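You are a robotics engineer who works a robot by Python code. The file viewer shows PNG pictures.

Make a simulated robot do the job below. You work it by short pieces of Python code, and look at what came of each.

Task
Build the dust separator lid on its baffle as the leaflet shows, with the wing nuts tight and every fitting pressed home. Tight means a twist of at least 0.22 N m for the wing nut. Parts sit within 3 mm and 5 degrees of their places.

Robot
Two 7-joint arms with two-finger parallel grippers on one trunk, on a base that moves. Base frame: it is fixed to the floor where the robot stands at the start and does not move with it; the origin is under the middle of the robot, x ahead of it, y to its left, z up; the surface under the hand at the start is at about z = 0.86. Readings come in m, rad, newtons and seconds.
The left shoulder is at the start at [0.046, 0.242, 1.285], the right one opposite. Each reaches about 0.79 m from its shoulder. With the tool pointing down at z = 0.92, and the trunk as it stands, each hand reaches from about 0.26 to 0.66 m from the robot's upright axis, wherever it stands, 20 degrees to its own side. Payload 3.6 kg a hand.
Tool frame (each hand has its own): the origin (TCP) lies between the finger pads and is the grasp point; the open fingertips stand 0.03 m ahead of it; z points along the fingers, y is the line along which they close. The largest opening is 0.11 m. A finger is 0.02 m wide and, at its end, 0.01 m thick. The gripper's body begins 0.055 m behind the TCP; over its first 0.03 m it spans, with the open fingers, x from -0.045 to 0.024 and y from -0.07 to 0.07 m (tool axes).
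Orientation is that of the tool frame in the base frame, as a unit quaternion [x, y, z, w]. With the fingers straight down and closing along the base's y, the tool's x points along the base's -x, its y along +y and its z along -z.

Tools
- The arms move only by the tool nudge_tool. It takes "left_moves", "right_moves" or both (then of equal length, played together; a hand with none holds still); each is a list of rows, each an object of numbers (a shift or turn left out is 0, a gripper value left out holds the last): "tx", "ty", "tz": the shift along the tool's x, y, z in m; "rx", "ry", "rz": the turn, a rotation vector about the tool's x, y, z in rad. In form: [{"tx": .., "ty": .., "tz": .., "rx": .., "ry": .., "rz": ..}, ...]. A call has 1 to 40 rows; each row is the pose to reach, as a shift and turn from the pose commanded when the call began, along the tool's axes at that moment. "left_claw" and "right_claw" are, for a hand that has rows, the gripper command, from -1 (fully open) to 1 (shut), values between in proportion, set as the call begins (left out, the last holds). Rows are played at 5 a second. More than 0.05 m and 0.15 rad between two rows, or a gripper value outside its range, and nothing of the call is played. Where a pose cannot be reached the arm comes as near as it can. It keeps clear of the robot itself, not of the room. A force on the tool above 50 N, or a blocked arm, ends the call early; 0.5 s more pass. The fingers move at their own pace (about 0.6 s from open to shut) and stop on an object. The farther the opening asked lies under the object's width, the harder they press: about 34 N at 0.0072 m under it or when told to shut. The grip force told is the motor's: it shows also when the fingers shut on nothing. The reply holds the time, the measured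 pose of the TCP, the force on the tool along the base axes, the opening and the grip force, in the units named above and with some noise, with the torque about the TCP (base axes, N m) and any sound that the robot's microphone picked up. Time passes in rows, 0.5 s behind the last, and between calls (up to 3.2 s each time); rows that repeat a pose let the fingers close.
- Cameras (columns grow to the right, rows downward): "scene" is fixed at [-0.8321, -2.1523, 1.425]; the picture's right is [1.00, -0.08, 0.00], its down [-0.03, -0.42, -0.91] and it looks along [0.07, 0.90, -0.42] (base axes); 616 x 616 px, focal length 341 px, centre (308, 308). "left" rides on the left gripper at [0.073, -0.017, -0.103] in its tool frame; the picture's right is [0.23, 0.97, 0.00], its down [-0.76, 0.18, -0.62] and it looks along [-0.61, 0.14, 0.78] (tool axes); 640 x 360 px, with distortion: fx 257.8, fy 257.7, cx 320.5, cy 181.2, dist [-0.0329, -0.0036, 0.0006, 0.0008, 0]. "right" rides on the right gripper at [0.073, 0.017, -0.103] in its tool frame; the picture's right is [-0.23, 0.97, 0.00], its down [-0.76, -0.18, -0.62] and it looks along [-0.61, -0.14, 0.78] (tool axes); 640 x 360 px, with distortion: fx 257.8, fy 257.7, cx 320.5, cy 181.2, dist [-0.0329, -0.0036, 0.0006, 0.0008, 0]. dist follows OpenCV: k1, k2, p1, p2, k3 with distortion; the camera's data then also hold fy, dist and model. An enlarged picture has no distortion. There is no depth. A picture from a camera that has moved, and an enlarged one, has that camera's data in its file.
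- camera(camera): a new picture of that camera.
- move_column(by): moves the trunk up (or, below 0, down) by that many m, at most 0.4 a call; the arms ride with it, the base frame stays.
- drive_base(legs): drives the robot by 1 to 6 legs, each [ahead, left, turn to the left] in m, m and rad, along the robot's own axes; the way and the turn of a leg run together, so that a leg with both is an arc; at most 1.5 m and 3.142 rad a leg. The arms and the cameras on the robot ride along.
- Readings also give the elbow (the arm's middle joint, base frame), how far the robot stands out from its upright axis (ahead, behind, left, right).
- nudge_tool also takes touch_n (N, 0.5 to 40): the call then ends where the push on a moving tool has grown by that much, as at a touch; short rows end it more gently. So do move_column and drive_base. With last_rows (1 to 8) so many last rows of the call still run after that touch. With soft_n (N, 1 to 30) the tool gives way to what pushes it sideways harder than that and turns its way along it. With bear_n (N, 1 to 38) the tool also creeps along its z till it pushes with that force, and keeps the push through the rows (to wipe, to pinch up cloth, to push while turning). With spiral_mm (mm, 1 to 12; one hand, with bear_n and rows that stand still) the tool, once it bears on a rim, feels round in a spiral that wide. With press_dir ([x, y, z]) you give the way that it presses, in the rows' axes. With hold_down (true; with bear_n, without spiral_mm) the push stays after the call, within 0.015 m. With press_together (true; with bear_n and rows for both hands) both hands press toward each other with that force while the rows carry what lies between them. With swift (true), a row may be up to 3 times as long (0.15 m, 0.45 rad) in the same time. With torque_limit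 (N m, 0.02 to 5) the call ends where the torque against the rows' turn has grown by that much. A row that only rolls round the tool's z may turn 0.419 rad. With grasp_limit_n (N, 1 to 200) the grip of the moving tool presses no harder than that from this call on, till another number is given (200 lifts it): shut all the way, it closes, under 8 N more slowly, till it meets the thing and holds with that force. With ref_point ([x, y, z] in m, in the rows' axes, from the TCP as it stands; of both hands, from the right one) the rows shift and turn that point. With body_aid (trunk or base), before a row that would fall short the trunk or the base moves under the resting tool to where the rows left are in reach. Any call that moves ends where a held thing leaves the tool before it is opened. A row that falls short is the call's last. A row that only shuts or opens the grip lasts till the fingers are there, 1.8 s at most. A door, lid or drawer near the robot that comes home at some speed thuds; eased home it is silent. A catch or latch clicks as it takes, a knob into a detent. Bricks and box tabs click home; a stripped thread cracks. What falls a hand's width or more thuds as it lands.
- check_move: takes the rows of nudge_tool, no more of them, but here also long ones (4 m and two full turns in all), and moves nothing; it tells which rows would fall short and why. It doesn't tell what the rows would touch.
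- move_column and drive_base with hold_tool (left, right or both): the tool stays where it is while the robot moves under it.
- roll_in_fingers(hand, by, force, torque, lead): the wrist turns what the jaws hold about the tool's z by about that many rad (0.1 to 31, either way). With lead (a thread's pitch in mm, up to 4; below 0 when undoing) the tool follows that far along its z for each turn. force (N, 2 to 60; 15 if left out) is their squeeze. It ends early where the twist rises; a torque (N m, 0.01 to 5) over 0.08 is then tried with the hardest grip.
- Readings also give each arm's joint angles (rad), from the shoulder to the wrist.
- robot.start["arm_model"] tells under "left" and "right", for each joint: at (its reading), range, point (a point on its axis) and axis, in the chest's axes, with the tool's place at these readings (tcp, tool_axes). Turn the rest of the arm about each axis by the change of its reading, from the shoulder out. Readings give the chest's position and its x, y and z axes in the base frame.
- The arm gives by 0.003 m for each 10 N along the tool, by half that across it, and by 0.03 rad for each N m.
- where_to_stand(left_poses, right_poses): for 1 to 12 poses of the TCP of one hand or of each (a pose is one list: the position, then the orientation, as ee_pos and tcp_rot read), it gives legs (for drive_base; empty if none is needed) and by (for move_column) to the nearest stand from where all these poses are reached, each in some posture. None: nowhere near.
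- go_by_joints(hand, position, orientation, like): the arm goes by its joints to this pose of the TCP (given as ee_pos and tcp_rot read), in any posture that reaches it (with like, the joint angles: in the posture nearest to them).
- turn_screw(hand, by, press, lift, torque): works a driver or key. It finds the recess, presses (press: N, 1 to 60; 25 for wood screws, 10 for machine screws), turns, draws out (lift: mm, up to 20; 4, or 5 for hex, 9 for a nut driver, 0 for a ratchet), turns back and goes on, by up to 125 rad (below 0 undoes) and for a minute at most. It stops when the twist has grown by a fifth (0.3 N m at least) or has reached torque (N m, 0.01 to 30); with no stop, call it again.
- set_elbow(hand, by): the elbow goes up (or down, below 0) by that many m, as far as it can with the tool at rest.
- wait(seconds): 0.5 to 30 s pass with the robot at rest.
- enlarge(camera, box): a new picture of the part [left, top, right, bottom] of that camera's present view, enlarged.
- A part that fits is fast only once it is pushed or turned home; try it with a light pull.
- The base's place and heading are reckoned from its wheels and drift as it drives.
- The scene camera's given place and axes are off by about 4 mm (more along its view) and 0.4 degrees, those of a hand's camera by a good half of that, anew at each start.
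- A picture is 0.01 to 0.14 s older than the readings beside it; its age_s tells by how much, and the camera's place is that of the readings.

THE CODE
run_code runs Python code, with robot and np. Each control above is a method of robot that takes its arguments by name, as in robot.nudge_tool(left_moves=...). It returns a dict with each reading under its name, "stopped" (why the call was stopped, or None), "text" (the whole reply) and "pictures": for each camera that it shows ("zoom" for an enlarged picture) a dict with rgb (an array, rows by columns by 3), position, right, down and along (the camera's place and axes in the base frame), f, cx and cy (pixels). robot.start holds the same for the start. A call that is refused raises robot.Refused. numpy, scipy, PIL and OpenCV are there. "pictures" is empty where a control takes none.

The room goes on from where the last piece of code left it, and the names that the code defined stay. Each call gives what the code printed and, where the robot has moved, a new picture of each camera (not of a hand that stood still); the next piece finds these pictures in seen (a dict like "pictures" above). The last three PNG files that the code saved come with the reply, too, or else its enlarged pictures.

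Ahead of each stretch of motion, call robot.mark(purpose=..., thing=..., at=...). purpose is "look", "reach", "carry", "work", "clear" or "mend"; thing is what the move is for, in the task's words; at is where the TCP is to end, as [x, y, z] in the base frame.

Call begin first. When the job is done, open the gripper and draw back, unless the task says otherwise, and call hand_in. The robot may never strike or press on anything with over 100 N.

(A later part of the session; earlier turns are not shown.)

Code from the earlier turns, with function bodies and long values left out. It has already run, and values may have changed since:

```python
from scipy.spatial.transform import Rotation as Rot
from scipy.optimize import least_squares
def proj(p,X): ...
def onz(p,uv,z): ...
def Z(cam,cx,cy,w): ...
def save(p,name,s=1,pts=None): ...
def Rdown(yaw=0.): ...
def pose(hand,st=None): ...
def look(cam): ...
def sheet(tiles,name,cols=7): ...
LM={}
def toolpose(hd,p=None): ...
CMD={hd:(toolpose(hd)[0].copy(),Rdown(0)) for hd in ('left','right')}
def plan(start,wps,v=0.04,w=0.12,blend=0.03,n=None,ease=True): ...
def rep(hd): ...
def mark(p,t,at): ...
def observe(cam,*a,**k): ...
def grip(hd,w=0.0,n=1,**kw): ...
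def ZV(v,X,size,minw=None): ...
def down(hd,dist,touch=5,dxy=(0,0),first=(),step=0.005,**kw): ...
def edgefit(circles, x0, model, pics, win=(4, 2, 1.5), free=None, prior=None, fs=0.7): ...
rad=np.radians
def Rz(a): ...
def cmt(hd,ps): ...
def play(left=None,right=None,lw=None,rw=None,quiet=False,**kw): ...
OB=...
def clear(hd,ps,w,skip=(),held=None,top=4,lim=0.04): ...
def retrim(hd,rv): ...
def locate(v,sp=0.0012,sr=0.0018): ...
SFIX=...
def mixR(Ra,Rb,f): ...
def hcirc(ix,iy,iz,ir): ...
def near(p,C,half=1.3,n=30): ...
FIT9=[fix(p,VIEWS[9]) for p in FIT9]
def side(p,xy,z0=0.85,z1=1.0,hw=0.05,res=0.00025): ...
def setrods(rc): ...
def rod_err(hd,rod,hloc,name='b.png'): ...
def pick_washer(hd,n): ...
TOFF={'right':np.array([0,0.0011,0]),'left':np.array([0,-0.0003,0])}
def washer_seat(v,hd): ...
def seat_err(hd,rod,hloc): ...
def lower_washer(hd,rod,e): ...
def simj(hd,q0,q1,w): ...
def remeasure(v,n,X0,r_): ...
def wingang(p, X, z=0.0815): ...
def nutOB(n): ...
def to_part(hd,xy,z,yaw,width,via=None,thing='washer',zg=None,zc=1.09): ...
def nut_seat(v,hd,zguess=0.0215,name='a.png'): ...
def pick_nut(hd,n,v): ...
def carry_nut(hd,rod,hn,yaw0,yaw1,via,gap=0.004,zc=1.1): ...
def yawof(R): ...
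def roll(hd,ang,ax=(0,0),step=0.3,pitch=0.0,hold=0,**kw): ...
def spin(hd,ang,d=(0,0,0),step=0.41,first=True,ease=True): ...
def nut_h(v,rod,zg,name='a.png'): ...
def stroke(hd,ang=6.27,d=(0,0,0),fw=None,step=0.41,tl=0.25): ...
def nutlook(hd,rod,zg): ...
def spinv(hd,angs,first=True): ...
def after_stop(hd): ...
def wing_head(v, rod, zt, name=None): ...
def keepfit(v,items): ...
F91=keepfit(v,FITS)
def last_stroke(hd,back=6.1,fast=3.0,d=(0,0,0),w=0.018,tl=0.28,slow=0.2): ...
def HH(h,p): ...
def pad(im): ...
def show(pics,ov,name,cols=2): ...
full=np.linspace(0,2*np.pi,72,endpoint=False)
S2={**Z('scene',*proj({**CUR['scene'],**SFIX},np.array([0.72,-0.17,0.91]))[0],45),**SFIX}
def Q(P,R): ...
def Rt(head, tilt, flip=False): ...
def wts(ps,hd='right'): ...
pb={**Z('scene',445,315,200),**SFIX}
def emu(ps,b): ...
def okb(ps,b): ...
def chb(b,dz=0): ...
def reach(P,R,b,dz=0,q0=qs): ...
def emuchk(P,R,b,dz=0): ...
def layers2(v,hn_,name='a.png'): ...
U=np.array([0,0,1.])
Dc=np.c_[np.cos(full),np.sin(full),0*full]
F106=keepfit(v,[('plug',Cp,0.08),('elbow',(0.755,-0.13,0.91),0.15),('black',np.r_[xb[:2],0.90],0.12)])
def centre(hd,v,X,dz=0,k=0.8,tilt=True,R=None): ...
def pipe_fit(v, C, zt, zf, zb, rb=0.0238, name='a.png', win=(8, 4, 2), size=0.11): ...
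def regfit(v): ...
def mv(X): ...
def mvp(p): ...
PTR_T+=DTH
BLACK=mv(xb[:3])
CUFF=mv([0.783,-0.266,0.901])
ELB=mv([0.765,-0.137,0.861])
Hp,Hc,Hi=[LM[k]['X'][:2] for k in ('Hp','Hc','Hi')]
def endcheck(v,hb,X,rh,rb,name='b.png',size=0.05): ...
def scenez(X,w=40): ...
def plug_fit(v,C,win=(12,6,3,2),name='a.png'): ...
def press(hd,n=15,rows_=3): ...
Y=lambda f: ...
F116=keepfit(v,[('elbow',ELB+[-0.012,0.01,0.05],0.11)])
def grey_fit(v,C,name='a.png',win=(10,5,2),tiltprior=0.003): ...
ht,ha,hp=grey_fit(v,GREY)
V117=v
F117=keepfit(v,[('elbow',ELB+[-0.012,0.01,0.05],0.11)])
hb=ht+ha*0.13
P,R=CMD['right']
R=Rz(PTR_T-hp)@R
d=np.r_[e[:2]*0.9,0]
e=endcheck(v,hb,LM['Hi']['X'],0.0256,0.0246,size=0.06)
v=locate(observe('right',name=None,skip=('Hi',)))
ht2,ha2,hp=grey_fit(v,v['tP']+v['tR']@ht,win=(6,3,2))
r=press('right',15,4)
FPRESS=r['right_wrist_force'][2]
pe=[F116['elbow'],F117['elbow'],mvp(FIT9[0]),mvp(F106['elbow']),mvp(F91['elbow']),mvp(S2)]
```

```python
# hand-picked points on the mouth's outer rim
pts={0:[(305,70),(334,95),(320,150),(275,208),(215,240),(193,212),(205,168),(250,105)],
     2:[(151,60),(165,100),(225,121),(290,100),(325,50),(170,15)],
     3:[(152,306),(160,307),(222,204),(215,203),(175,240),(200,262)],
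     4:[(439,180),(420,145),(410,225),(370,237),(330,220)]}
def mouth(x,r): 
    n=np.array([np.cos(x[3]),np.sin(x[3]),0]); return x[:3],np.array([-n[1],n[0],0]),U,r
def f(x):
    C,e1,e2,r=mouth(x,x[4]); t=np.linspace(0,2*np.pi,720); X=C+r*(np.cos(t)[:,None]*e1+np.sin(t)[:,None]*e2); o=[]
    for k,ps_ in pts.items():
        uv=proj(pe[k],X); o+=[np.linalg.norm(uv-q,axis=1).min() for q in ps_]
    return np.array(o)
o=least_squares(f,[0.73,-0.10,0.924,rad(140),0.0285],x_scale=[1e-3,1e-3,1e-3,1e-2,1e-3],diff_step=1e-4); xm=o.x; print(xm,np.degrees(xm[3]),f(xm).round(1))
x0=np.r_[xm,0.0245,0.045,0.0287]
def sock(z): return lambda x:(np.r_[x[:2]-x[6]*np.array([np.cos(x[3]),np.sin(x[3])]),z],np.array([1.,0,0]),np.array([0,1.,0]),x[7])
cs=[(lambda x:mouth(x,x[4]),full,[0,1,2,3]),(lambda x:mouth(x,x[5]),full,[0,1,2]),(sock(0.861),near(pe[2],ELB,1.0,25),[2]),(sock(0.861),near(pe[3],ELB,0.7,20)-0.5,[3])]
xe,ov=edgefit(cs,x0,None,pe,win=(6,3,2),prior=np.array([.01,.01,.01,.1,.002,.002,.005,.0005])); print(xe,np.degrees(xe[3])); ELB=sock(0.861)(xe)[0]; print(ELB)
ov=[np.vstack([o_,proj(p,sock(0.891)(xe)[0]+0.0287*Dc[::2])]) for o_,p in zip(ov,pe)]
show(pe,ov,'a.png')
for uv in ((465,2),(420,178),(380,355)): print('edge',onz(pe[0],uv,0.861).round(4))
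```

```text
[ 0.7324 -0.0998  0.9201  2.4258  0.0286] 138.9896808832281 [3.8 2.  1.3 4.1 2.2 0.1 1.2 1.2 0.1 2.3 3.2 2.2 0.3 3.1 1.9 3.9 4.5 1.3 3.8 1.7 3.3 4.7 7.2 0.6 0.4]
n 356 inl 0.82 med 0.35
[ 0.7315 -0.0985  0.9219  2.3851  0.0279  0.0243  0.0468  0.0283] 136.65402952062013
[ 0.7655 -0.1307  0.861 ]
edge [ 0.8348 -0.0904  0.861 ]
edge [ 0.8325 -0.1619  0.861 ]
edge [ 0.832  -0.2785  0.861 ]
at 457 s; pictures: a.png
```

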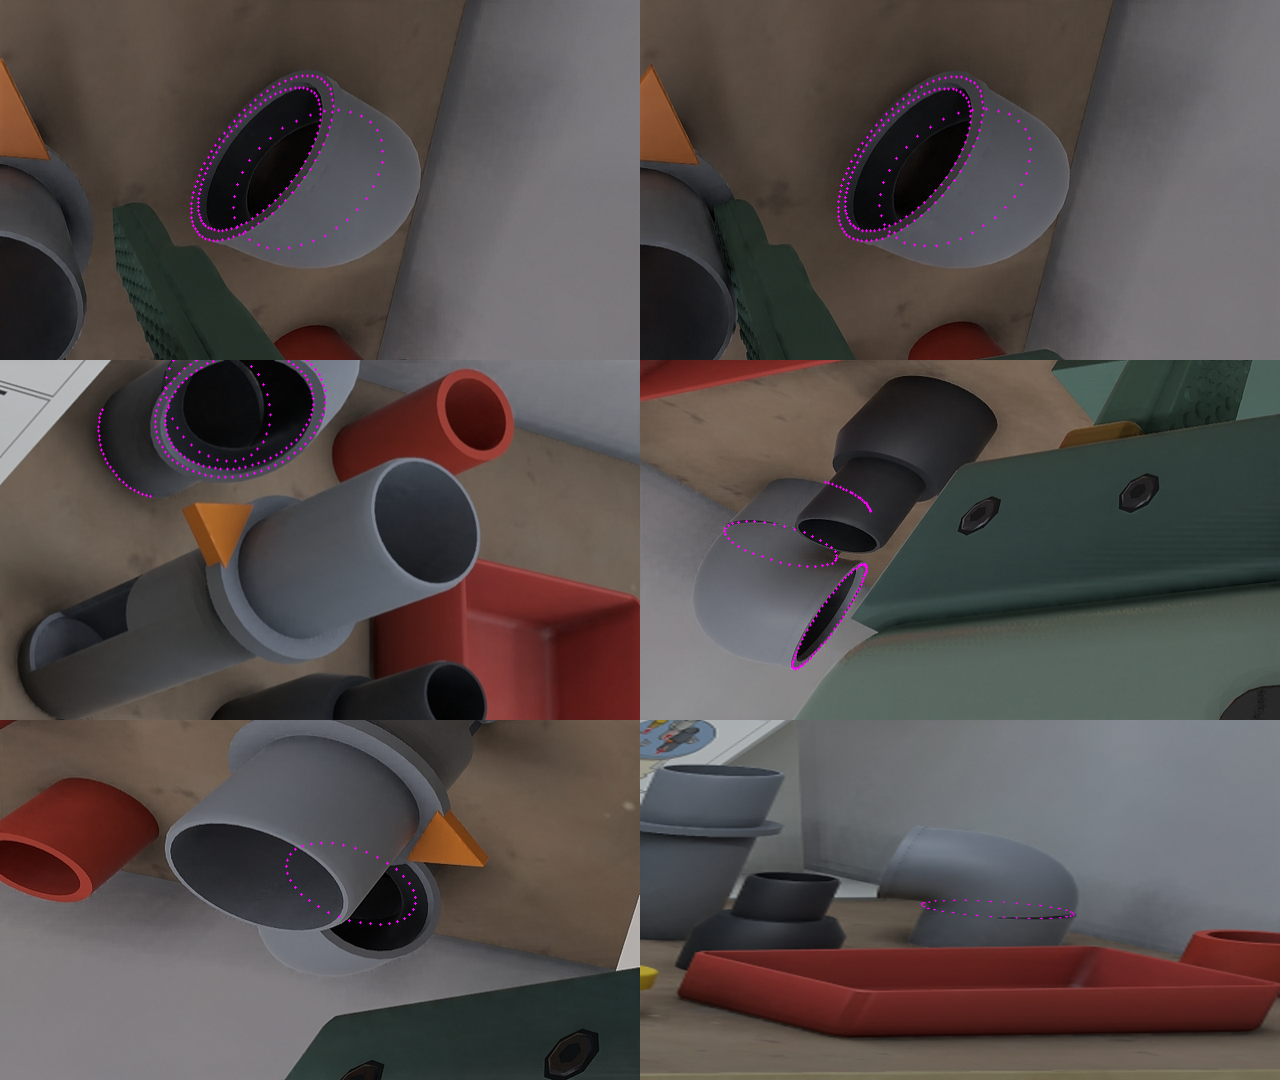

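```python
for uv in ((445,345),(515,408),(775,658),(872,755),(946,832),(984,868)):
    print(mv(onz(pb,np.array(uv)/1.6,0.0)).round(3))
look('scene'); pw={**Z('scene',540,330,150),**SFIX}; save(pw,'a.png',1.5)
# camera housing seen from the side
pc_=scenez(pose('right')[0]+[0,0,0.08],60); save(side(pc_,pose('right')[0][:2],1.0,1.3,0.16,0.0004),'b.png')
```

```text
[0.885 1.466 0.   ]
[0.885 1.085 0.   ]
[0.858 0.059 0.   ]
[ 0.845 -0.21   0.   ]
[ 0.832 -0.391  0.   ]
[ 0.831 -0.468  0.   ]
at 457 s; pictures: a.png, b.png
```

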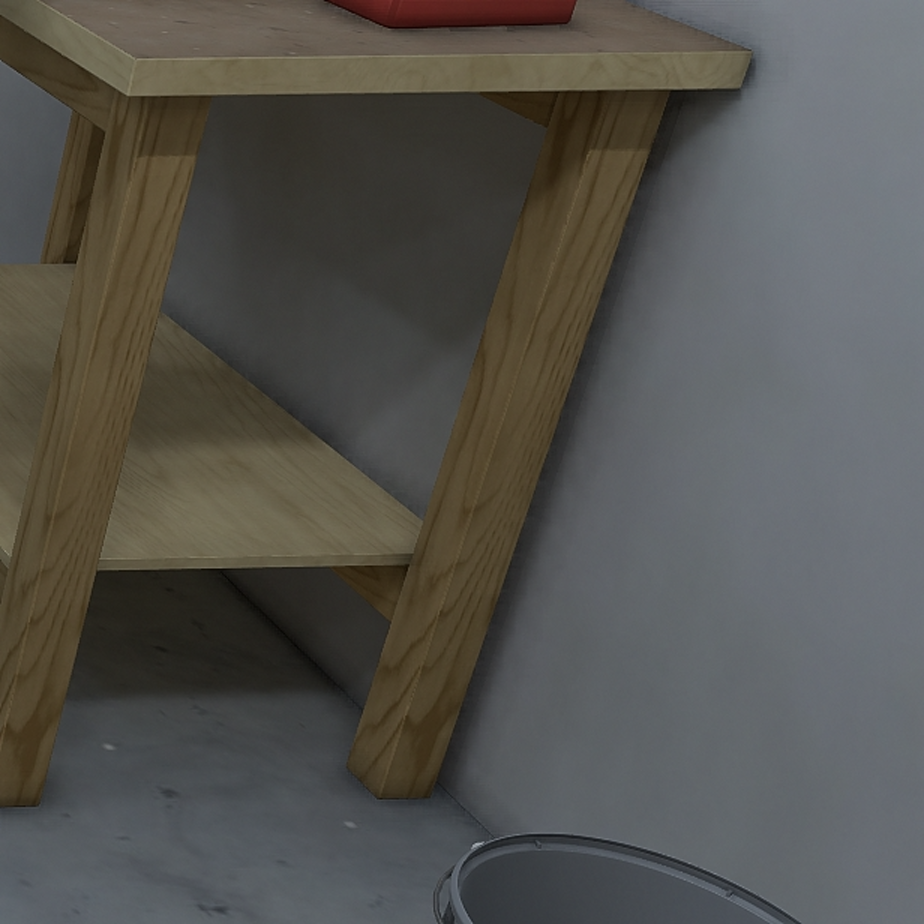

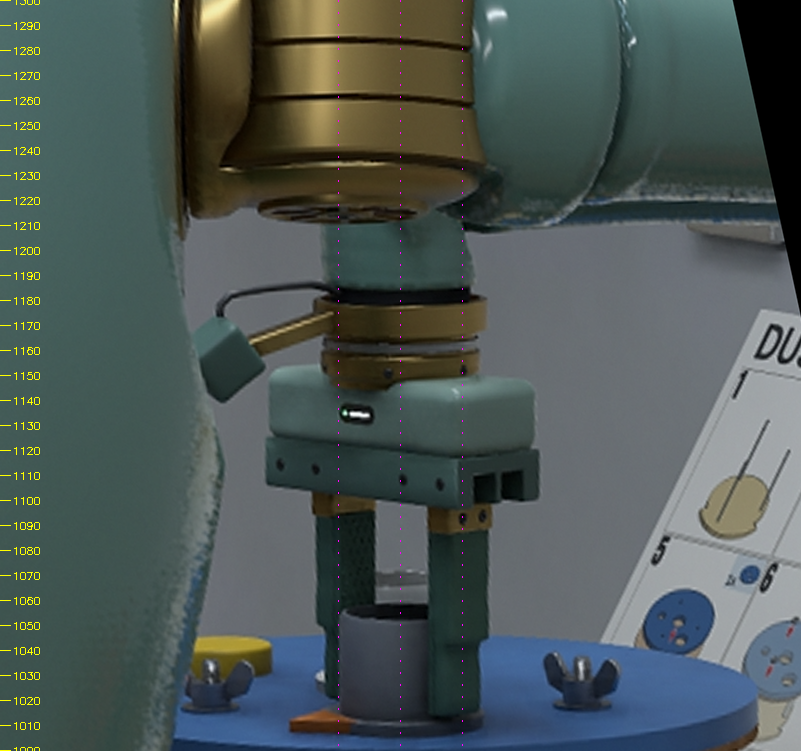

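```python
OB['wall']=('b',np.array([0.94,-0.15,1.0]),Rz(-0.03),(0.1,1.0,1.0))
print(LM['Hc'])
LM['G']=dict(LM['Hc'],X=np.r_[Hi,1.056],r=0.0225,sign=0,on=True); LM['Wt']=dict(LM['Hc'],X=np.r_[Hc,1.056],r=0.0225,sign=0,on=True)
P0,R0=CMD['right']; P1=P0+[0,0,FPRESS*0.0004]; ya=yawof(R0); yb=rad(-65); R=Y(1); W=BLACK[:2]
w=[(np.r_[P0[:2],1.10],R0),(np.r_[0.48,0.0,1.11],Y(0.35)),(np.r_[0.59,-0.15,1.05],Y(0.9)),(np.r_[W,1.005],R),(np.r_[W,0.968],R)]
ps=[(P1,R0)]*2+plan((P1,R0),w,blend=0.025,v=0.038,w=0.14)[:-1]+[(np.r_[W,z],R) for z in (0.959,0.948,0.941,0.939,0.939)]
OB['black']=('c',np.r_[W,0.8825],U,0.029,0.0215); OB['blackT']=('c',np.r_[W,0.918],U,0.017,0.0145)
print(len(ps)); clear('right',ps,0.062,lim=0.05,top=12)
Rp=Rdown(rad(-145))
back=[(np.r_[W,1.05],R),(np.r_[Hc,1.17],Rp),(np.r_[Hc,1.10],Rp)]
t=cmt('right',ps+back); print(t)
if t.startswith('every'):
    mark('reach','black reducer',np.r_[W,0.936])
    r=play(right=ps,rw=0.062)
    v=locate(observe('right',name=None))
    p=ZV(v,np.r_[W,0.905],0.10)
    x,ov=edgefit([(hcirc(0,1,2,0.0151),near(p,BLACK,1.3,30),[0]),(hcirc(0,1,0.861,0.0287),near(p,BLACK,0.9,30),[0])],BLACK,None,[p],win=(16,8,3,2),prior=np.array([.01,.01,.001])); print(x,(x-BLACK)*1000)
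    print('in tool',((v['tR'].T@(x-v['tP'])-TOFF['right'])*1000).round(2))
    save(p,'a.png',1.5,np.vstack([proj(p,x+0.0151*Dc),proj(p,np.r_[x[:2],0.861]+0.0287*Dc)])-0.5)
```

```text
{'X': array([0.457 , 0.1562, 1.0111]), 'kind': 'c', 'r': 0.0256, 'sign': 0, 'on': False}
21
clearance [('greyF', 'finger', 1, 0), ('grey', 'finger', 4, 0), ('black', 'finger', 5, 19), ('blue', 'finger', 6, 0), ('blackT', 'finger', 14, 16), ('ply', 'finger', 23, 0), ('whiteF', 'finger', 24, 0), ('nutA', 'finger', 24, 0), ('white', 'finger', 29, 0), ('rodA', 'finger', 38, 0), ('white', 'body', 46, 0), ('grey', 'body', 46, 0)]
every row is in reach
right pos [ 0.6197 -0.194   0.9394] err mm [ 0.7 -0.4  0.4] mrad [ 3.3 -0.1 -0.6] | ee-cam [-0.3  1.8  0.8] | F [-0.4, 1.1, 0.2] M [-0.01, 0.0, -0.01] w 0.062 g 0.0 q [ 1.39  1.82 -1.93  1.84 -1.99  1.14 -1.21]
view 121 right ['P7', 'P8']
n 63 inl 0.98 med 0.04
[ 0.6196 -0.1921  0.934 ] [0.5689 1.4224 1.5054]
in tool [ 3.69 -0.2   6.28]
at 461 s; pictures: scene, right, a.png
```

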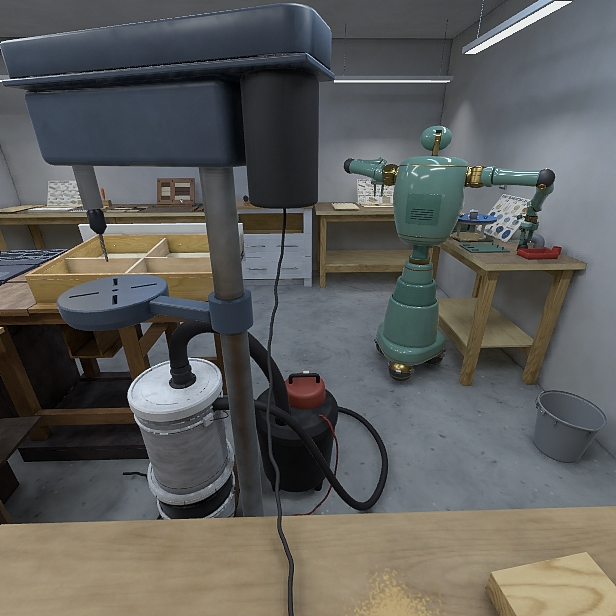

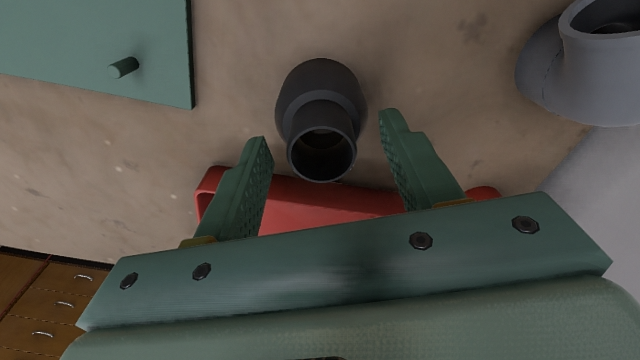

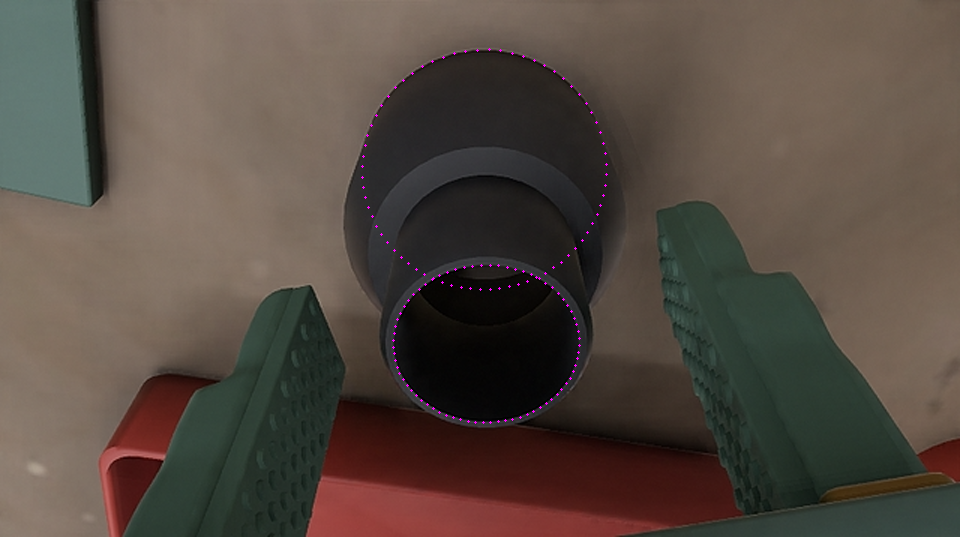

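```python
F121=keepfit(v,[('elbow',ELB+[-0.012,0.01,0.04],0.11)])
BLACK=x.copy()
tg=centre('right',v,BLACK,dz=0.9365-v['tP'][2],k=0.85)
play(right=[tg],quiet=True); grip('right',0.0,n=2)
v=locate(observe('right',name=None))
def black_fit(v,C,name='a.png',win=(10,5,2),tp=0.004):
    p=ZV(v,C-[0,0,0.03],0.10); a0=np.arctan2(*(v['cp']-C)[[1,0]])
    def cf(dz,r):
        def g(x):
            F=Rot.from_rotvec([x[3],x[4],0]).as_matrix(); return x[:3]+F[:,2]*dz,F[:,0],F[:,1],r
        return g
    x,ov=edgefit([(cf(0,0.0151),a0+np.linspace(-1.3,1.3,30),[0]),(cf(-0.073,0.0287),a0+np.linspace(-0.9,0.9,30),[0])],np.r_[C,0,0],None,[p],win=win,prior=np.array([0.01,0.01,0.001,tp,tp]))
    ax=Rot.from_rotvec([x[3],x[4],0]).as_matrix()[:,2]
    if name: save(p,name,1.5,ov[0]-0.5)
    t=v['tR'].T@(x[:3]-v['tP']); a=v['tR'].T@(-ax); print('top in tool mm',(t*1000).round(2),'axis in tool',(a*1000).round(0)); return t,a
ht,ha=black_fit(v,BLACK); hb=ht+ha*0.073
OB.pop('black'); OB.pop('blackT')
P0,R0=CMD['right']; ya=yawof(R0); yb=rad(-145); R=Y(1); tg=np.r_[Hc,1.056+0.007]-R@hb
w=[(np.r_[P0[:2],0.99],R0),(np.r_[0.60,-0.13,1.09],Y(0.3)),(np.r_[0.54,0.03,1.165],Y(0.7)),(np.r_[tg[:2],1.17],R),(tg,R)]
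ps=plan(CMD['right'],w,blend=0.025,v=0.038,w=0.14); ps+=[ps[-1]]*2
held=np.array([[0.029*np.cos(t),0.029*np.sin(t),z] for t in full[::6] for z in (0.045,0.076)])
clear('right',ps,0.034,held=held,top=10); print(len(ps),cmt('right',ps))
```

```text
right pos [ 0.6192 -0.1897  0.9352] err mm [ 1.7  1.1 -0. ] mrad [-2.1 -0.7  0.9] | ee-cam [-0.6  0.6 -0.1] | F [0.6, -0.6, 0.0] M [-0.03, 0.0, 0.01] w 0.0339 g 33.9 q [ 1.38  1.8  -1.93  1.84 -2.    1.14 -1.19]
view 122 right []
n 65 inl 1.0 med 0.05
top in tool mm [-0.5   1.1   2.16] axis in tool [   3.    1. 1000.]
clearance [('white', 'held', 7, 16), ('bench', 'held', 9, 0), ('grey', 'held', 39, 16)]
19 every row is in reach
at 463 s; pictures: scene, right, a.png
```

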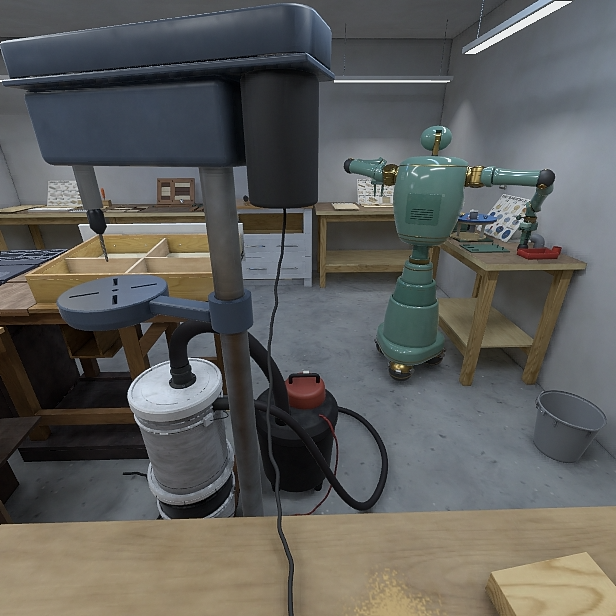

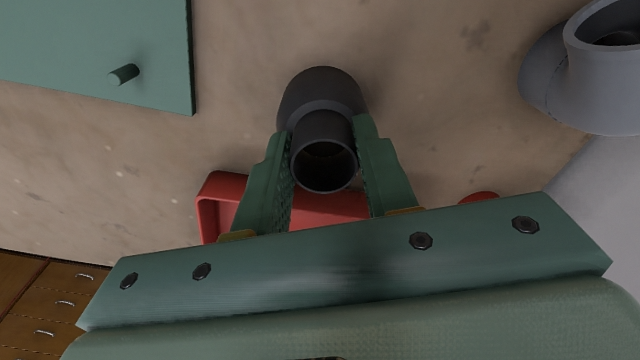

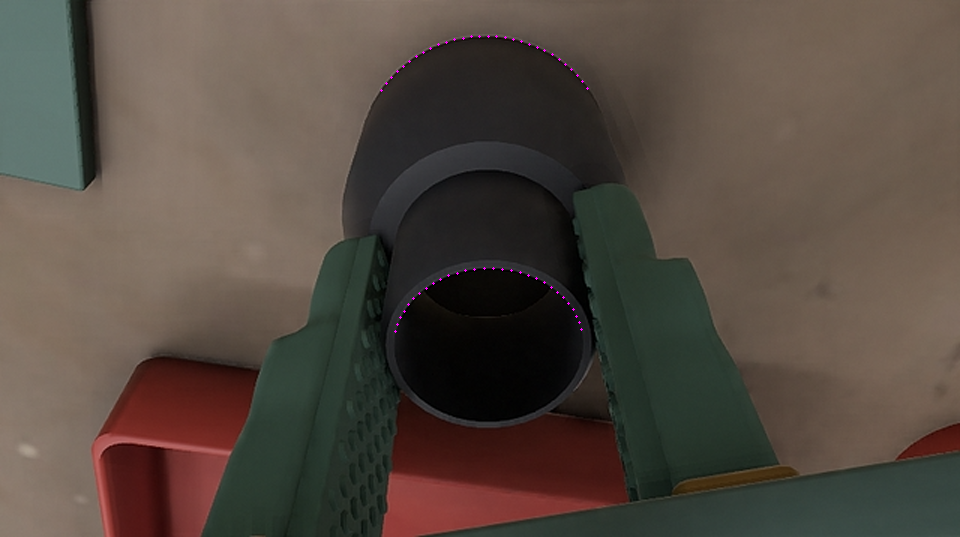

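```python
mark('carry','black reducer',tg-[0,0,0.037]); play(right=ps)
v=locate(observe('right',name='c.png',skip=('Wt',)))
ht2,ha2=black_fit(v,v['tP']+v['tR']@ht,win=(4,2),name=None)
def arcfit(v,X,r_,half=1.0,win=(8,4,2),size=0.07,aa=None):
    p=ZV(v,X,size); a=near(p,X,half,40) if aa is None else near(p,X,0,1)[0]+aa
    x,ov=edgefit([(hcirc(0,1,float(X[2]),r_),a,[0])],X[:2],None,[p],win=win); print('arc centre off mm',((x-X[:2])*1000).round(2)); return np.r_[x,X[2]]
Xf=arcfit(v,np.r_[Hc,1.016],0.033,0.9)
e=endcheck(v,hb,np.r_[Xf[:2],1.016],0.033,0.0287,size=0.08)
```

```text
right pos [0.4554 0.158  1.1382] err mm [-1.1  0.7  0. ] mrad [-5.6 -1.2  2. ] | ee-cam [ 0.1 -1.6 -0.2] | F [-0.2, 0.6, -1.0] M [0.02, 0.01, 0.01] w 0.0339 g 33.9 q [ 1.46  0.86 -1.22  1.8  -2.46  2.28  0.55]
view 123 right ['B', 'P5', 'P6', 'P7', 'P8']
n 64 inl 0.98 med 0.03
top in tool mm [-0.4   1.09  2.17] axis in tool [   3.   -0. 1000.]
n 32 inl 1.0 med 0.24
arc centre off mm [-0.06  0.69]
target - held end [  2.63   1.45 -47.4 ] tool tilt [-0.3 -5.9]
at 467 s; pictures: scene, right, c.png, b.png
```

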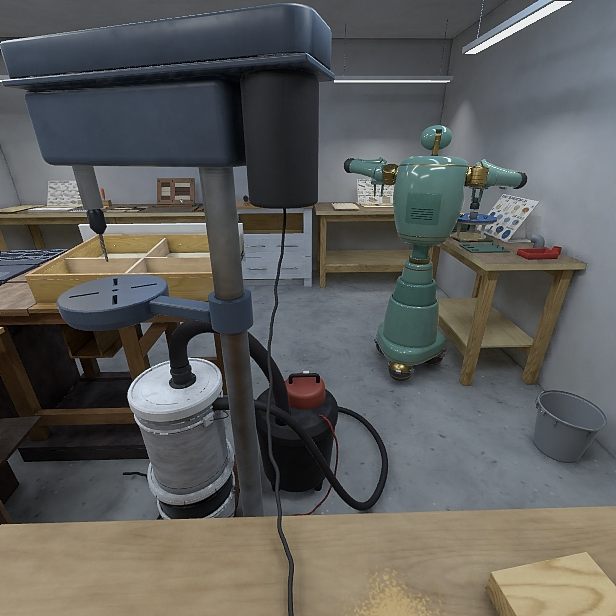

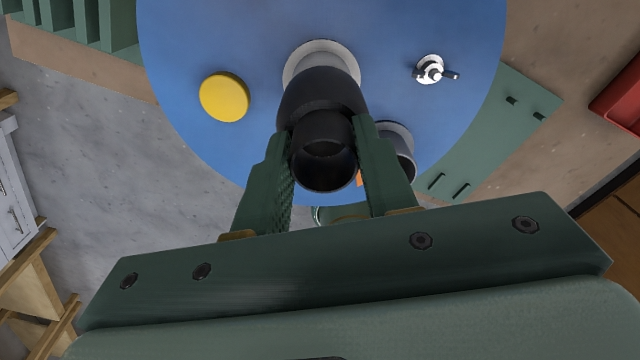

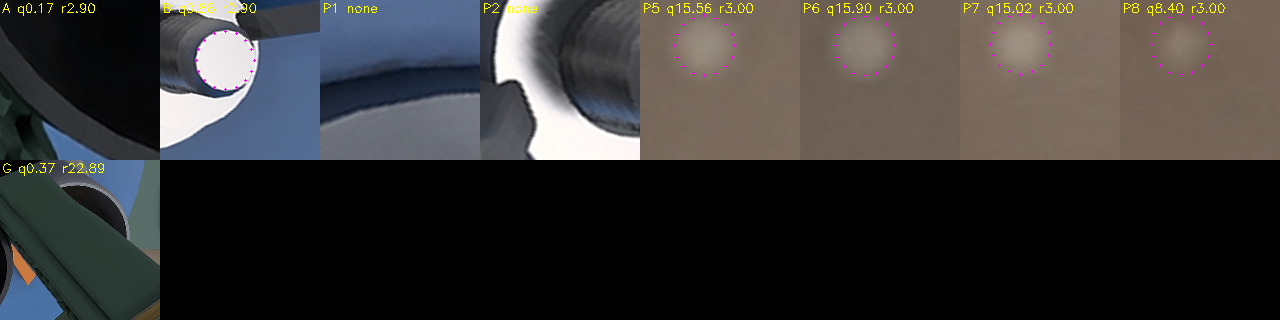

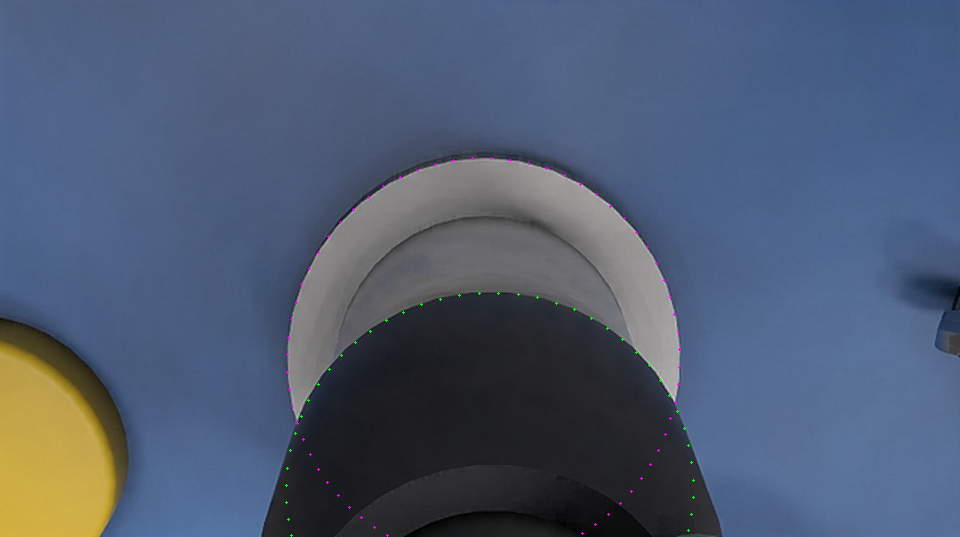

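```python
P,R=CMD['right']; retrim('right',(-4.5,0,0)); Rn=R
def slide(hd,R,dxy,dist,first,touch,step=0.004):
    P=CMD[hd][0]; zs=list(first); n=max(1,int(np.ceil((dist-zs[-1])/step))); zs+=list(np.linspace(zs[-1],dist,n+1)[1:])
    ps=[(P+[dxy[0]*(0.7 if i==0 else 1),dxy[1]*(0.7 if i==0 else 1),-z],R) for i,z in enumerate(zs)]
    r=play(**{hd:ps},touch_n=touch,quiet=True)
    if r['stopped']: CMD[hd]=(np.r_[CMD[hd][0][:2],((toolpose(hd,look(hd))[0]+pose(hd)[0])/2)[2]],R)
    rep(hd); return r
r=slide('right',Rn,(0.0023,0.0010),0.040,(0.001,0.003,0.006,0.009,0.012),10)
v=locate(observe('right',name=None,skip=('Wt',)))
ht2,ha2=black_fit(v,v['tP']+v['tR']@ht,win=(6,3,2),name=None); print('lower end z',(v['tP']+v['tR']@(ht2+ha2*0.073)).round(4))
e=endcheck(v,hb,np.r_[Hc,1.016],0.033,0.0287,size=0.08)
```

```text
>> ['heard: snap, pop']
right pos [0.4588 0.1582 1.1008] err mm [-0.  -0.2  2.6] mrad [3.1 0.7 1.3] | ee-cam [-1.1 -0.6  0.1] | F [-1.4, 1.2, 7.4] M [-0.13, 0.13, -0.01] w 0.0339 g 34.3 q [ 1.36  0.87 -1.21  1.81 -2.47  2.18  0.58]
view 124 right ['A', 'B', 'P7', 'P8']
n 60 inl 0.78 med 0.27
top in tool mm [1.27 0.83 1.32] axis in tool [ -18.    5. 1000.]
lower end z [0.4574 0.1558 1.027 ]
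target - held end [ -0.24   0.61 -10.14] tool tilt [-2.8  1.8]
at 470 s; pictures: scene, right, b.png
```

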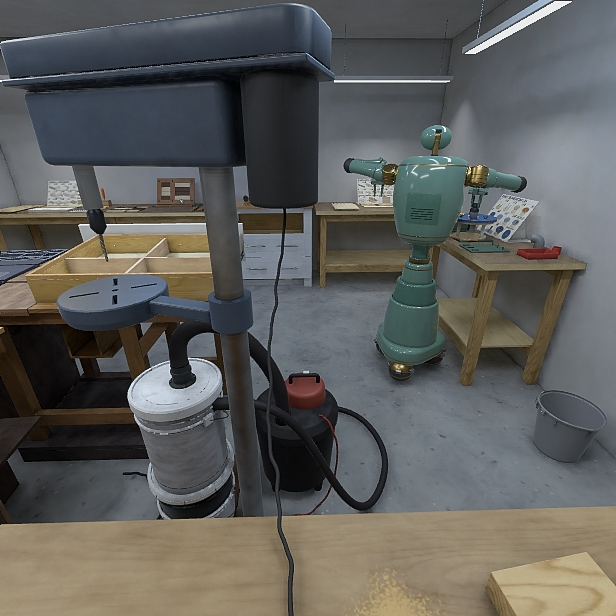

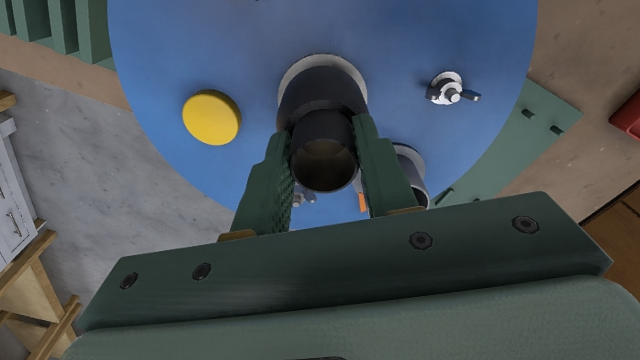

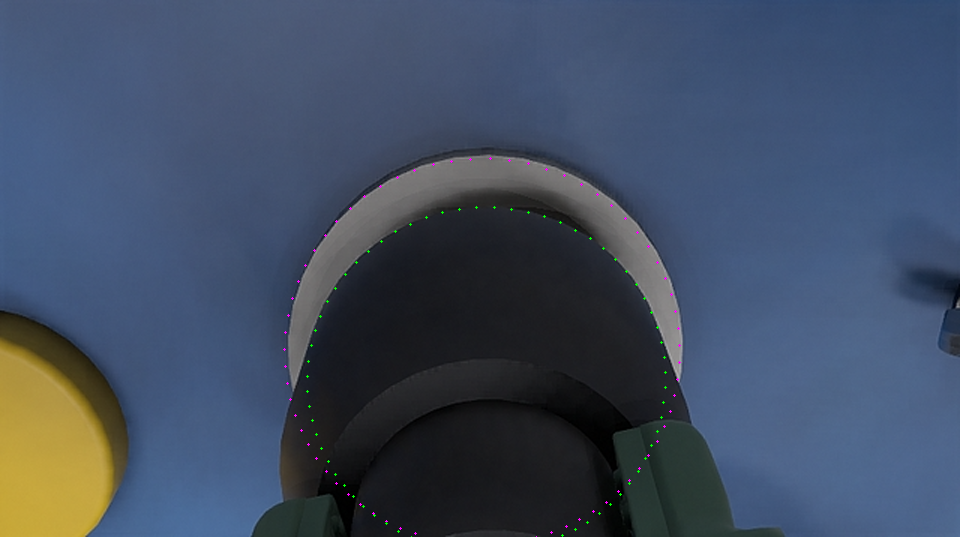

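```python
print(r['text'])
S3=scenez(np.r_[Hc,1.04],45); save(side(S3,Hc,0.93,1.13,0.12),'a.png')
```

```text
time_s: 469.8
left_ee_pos: [-0.1498, 0.4209, 1.1464]
left_tcp_rot: [-0.691, 0.723, 0.0, 0.001]
left_wrist_force: [0.2, 0.2, 0.7]
left_moment: [0.0, 0.03, -0.06]
left_width: 0.0397
left_finger_force: 0.0
left_joint angles: [2.171, 1.302, -2.046, 1.922, -2.04, 1.895, -2.705]
left_elbow: [-0.3909, 0.2614, 1.336]
right_ee_pos: [0.4577, 0.1576, 1.1009]
right_tcp_rot: [0.953, 0.302, 0.0, -0.001]
right_wrist_force: [-1.4, 1.2, 7.4]
right_moment: [-0.13, 0.13, -0.01]
right_width: 0.0339
right_finger_force: 34.3
right_joint angles: [1.365, 0.869, -1.21, 1.806, -2.473, 2.182, 0.583]
right_elbow: [0.5416, -0.1111, 1.2434]
right joints allow a turn about the tool's z of: [2.618, -3.84]
trunk travel left (down, up): [-0.405, 0.358]
robot x, y, heading: [0.0117, -0.1243, 1.07]
stands out: [0.546, 0.321, 0.606, 0.535]
chest position: [0.0211, -0.1005, 1.2945]
chest axes: [[0.4797, 0.8747, -0.0686], [-0.8768, 0.4808, -0.0007], [0.0324, 0.0604, 0.9976]]
heard: snap, pop
at 470 s; pictures: a.png
```

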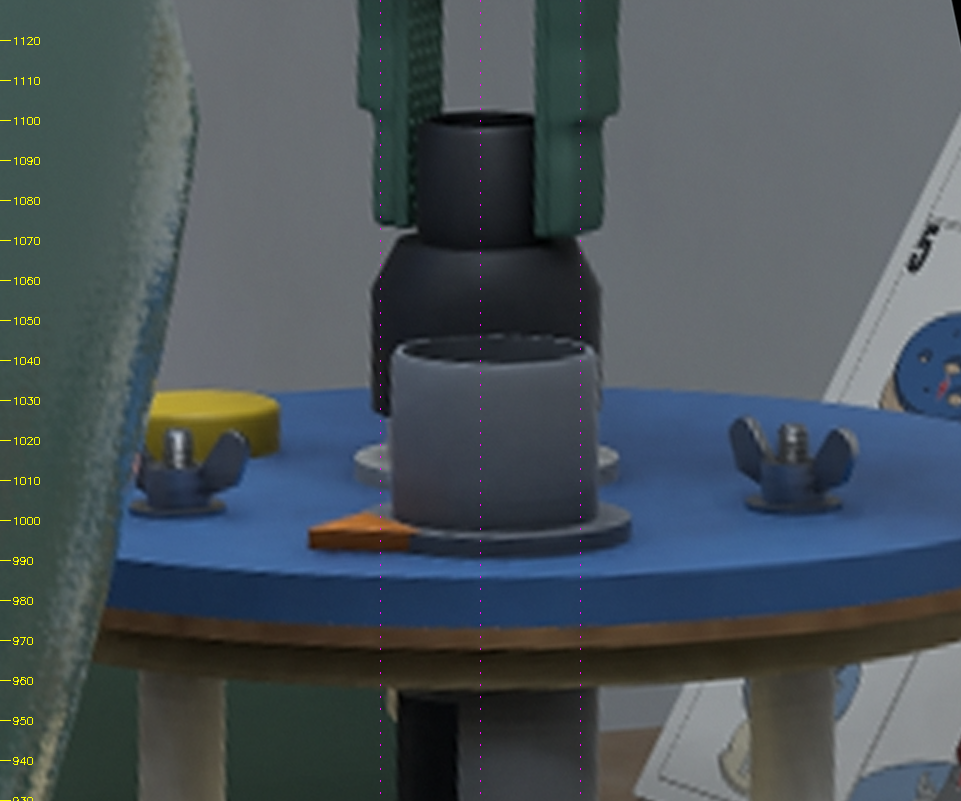

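```python
mark('work','black reducer',CMD['right'][0])
r=press('right',20,6); print(r.get('right_mean force'))
z_press=pose('right')[0][2]; print(z_press,CMD['right'][0])
```

```text
F [-0.7, 1.6, 18.6] M [-0.3, 0.14, -0.02] sank mm 0.1
[-0.59, 1.84, 17.71]
1.1008 [0.4582 0.158  1.0933]
at 471 s; pictures: scene
```

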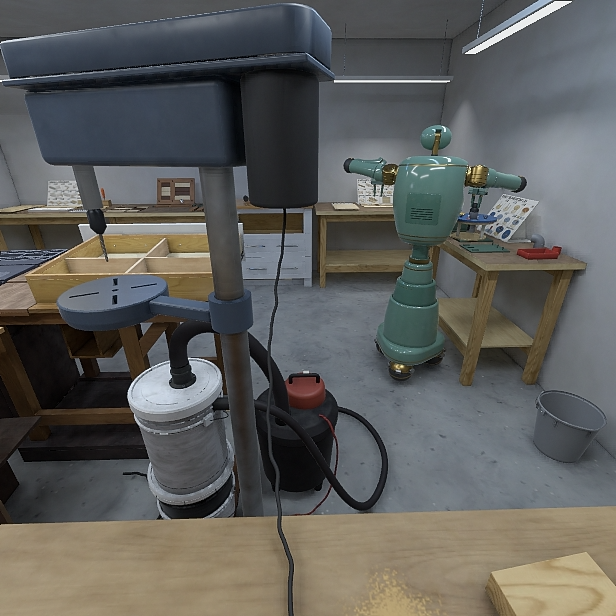

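```python
def tug(hd,dz):
    P,R=CMD[hd]; z0=pose(hd)[0][2]; r=play(**{hd:[(P+[0,0,dz],R)]*3},quiet=True); print('dz',dz,'mean F',r.get(hd+'_mean force'),'M',r[hd+'_moment'],'rose mm',round((pose(hd)[0][2]-z0)*1000,1)); return r
r=tug('right',0.0062)
Fz=r['right_mean force'][2]
if Fz>-2.5:
    r=tug('right',min(0.003,(Fz+4.0)*0.00033))
```

```text
dz 0.0062 mean F [-1.51, 1.16, 8.31] M [-0.1, 0.06, 0.01] rose mm 0.1
dz 0.003 mean F [-2.34, 1.31, 0.67] M [0.07, 0.17, -0.01] rose mm 0.1
at 473 s; pictures: scene
```

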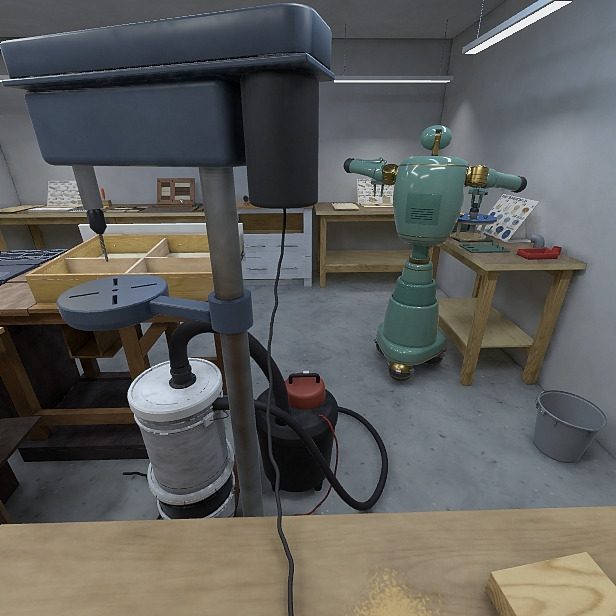

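```python
r=tug('right',0.002)
```

```text
dz 0.002 mean F [-2.31, 1.59, -1.96] M [0.19, 0.2, -0.03] rose mm 2.1
at 473 s; pictures: scene
```

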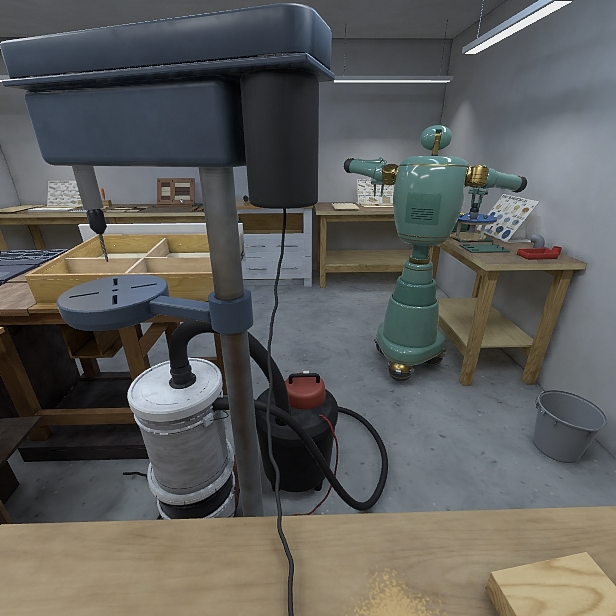

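```python
S4=scenez(np.r_[Hc,1.04],45)
a=side(S3,Hc,0.99,1.11,0.05,0.000125*1.3); b=side(S4,Hc,0.99,1.11,0.05,0.000125*1.3); save(np.hstack([a,b]),'a.png')
v=locate(observe('right',name=None,skip=('Wt',)))
Xf=arcfit(v,np.r_[Hc,1.016],0.033,0.9)
e=endcheck(v,hb,np.r_[Hc,1.016],0.033,0.0287,size=0.08)
```

```text
view 125 right ['A', 'B', 'P8']
n 36 inl 1.0 med 0.24
arc centre off mm [ 0.51 -0.53]
target - held end [ -0.54   0.68 -12.03] tool tilt [-7.1  6. ]
at 473 s; pictures: a.png, b.png
```

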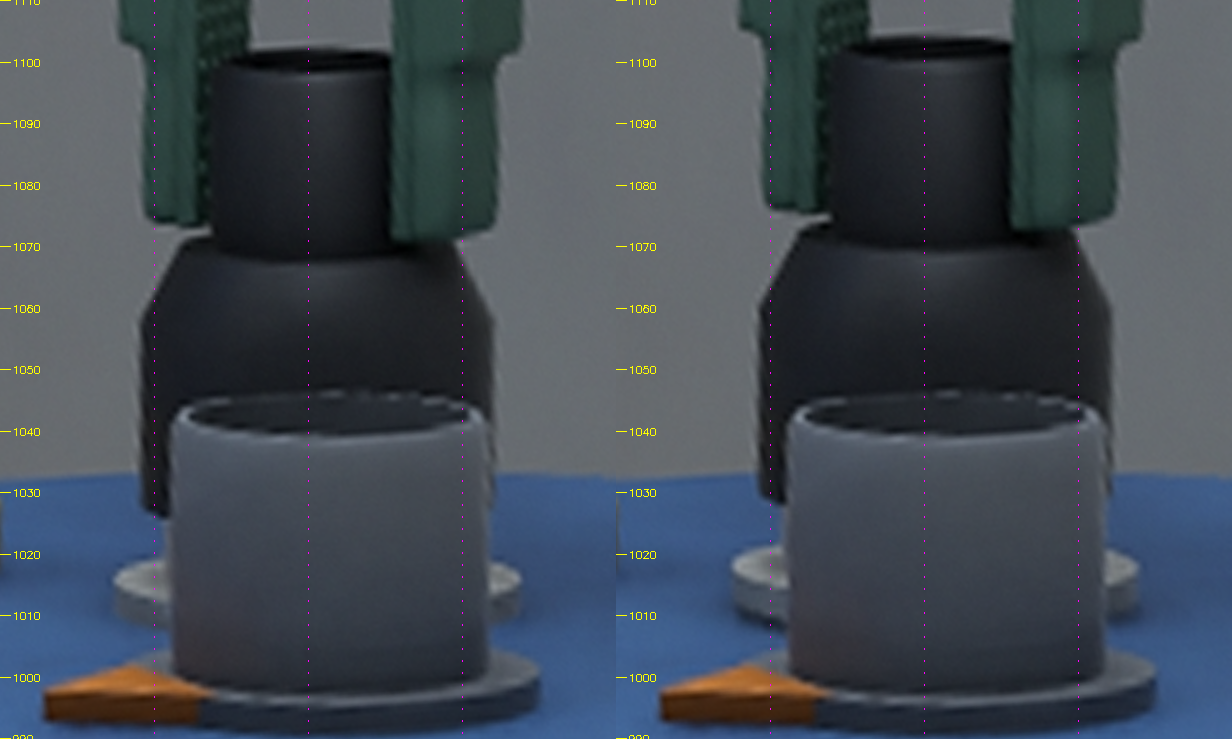

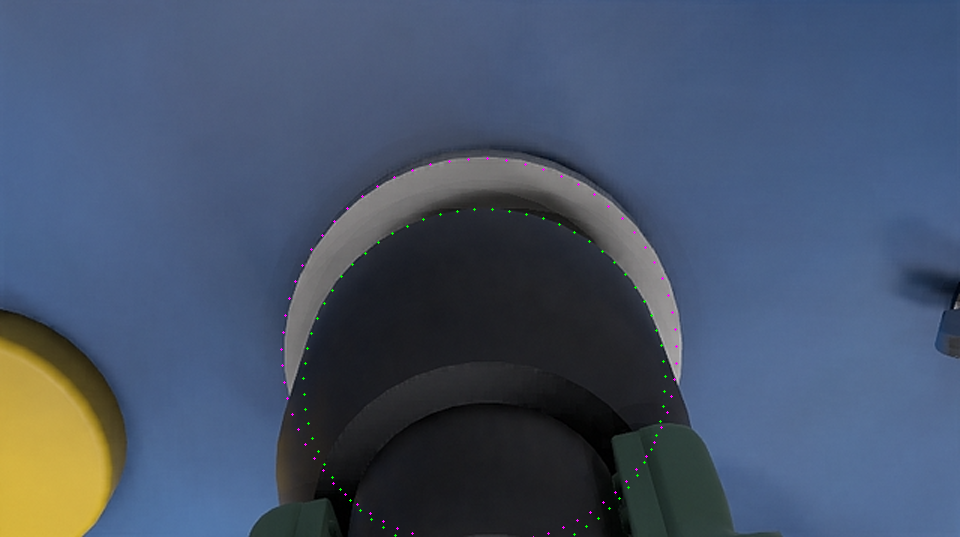

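```python
mark('mend','white pipe',np.r_[Hc,1.101])
P,R=CMD['right']; d=np.array([-0.0005,0.0004,0])
r=play(right=[(P+d+[0,0,z],R) for z in (0.002,0.006,0.010,0.010,0.007,0.004,0.0025)])
v=locate(observe('right',name=None,skip=('Wt',)))
print('lower end of reducer',(v['tP']+v['tR']@hb).round(4),'TCP above seat',(pose('right')[0][2]-z_press)*1000)
```

```text
right pos [0.4584 0.157  1.1057] err mm [ 0.6 -1.4 -1.3] mrad [1.1 1.7 3.4] | ee-cam [-0.2  1.  -0.7] | F [-0.5, -0.3, -1.5] M [-0.04, 0.08, -0.04] w 0.0339 g 34.2 q [ 1.38  0.87 -1.22  1.81 -2.47  2.19  0.58]
view 126 right ['A', 'B', 'P7', 'P8']
lower end of reducer [0.4572 0.1556 1.0305] TCP above seat 4.1999999999999815
at 475 s; pictures: scene, 2393_zoom.png, 2394_zoom.png, 2395_zoom.png
```

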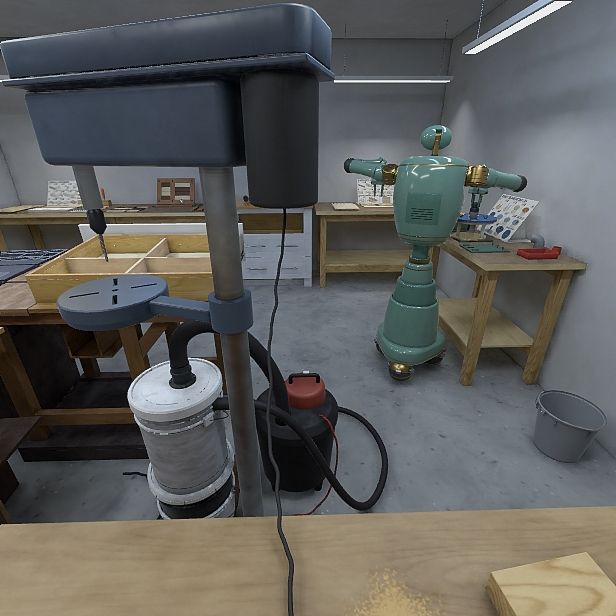

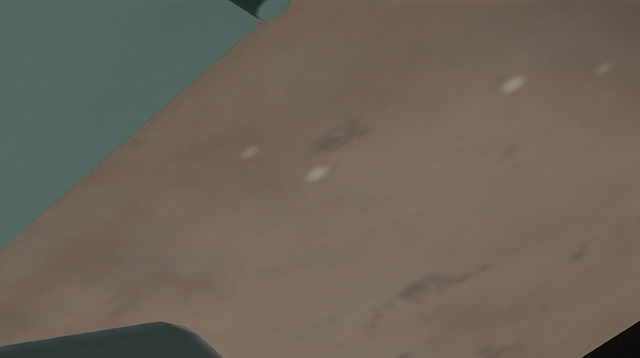

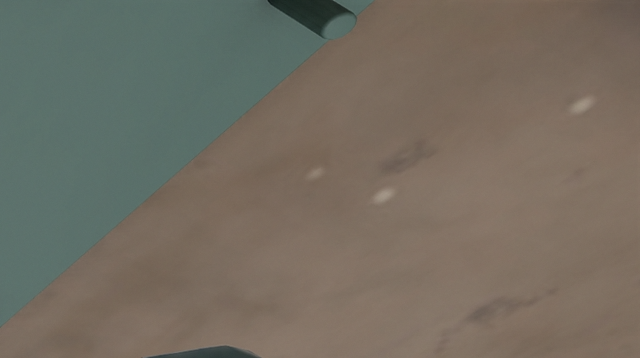

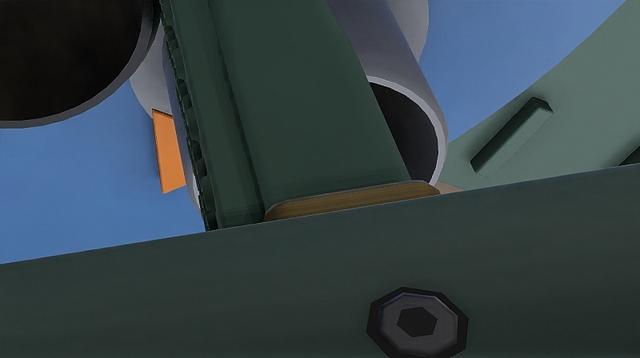

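```python
P,R=CMD['right']
r=play(right=[(P,R)]+[(P-[0,0,z],R) for z in (0.001,0.002,0.003,0.004,0.005,0.006,0.006)],rw=0.0,grasp_limit_n=3)
print(r.get('right_mean force'),(pose('right')[0][2]-z_press)*1000)
S4=scenez(np.r_[Hc,1.04],45)
a=side(S3,Hc,0.99,1.11,0.05,0.000125*1.3); b=side(S4,Hc,0.99,1.11,0.05,0.000125*1.3); save(np.hstack([a,b]),'a.png')
```

```text
right pos [0.4593 0.1576 1.1019] err mm [ 1.6 -0.8  0.9] mrad [ 6.2 -0.7  3.3] | ee-cam [-0.8  0.4 -0.6] | F [-2.8, 1.9, 0.9] M [0.12, 0.1, -0.02] w 0.0343 g 4.7 q [ 1.37  0.87 -1.21  1.81 -2.47  2.17  0.59]
None 0.49999999999994493
at 477 s; pictures: scene, right, a.png
```

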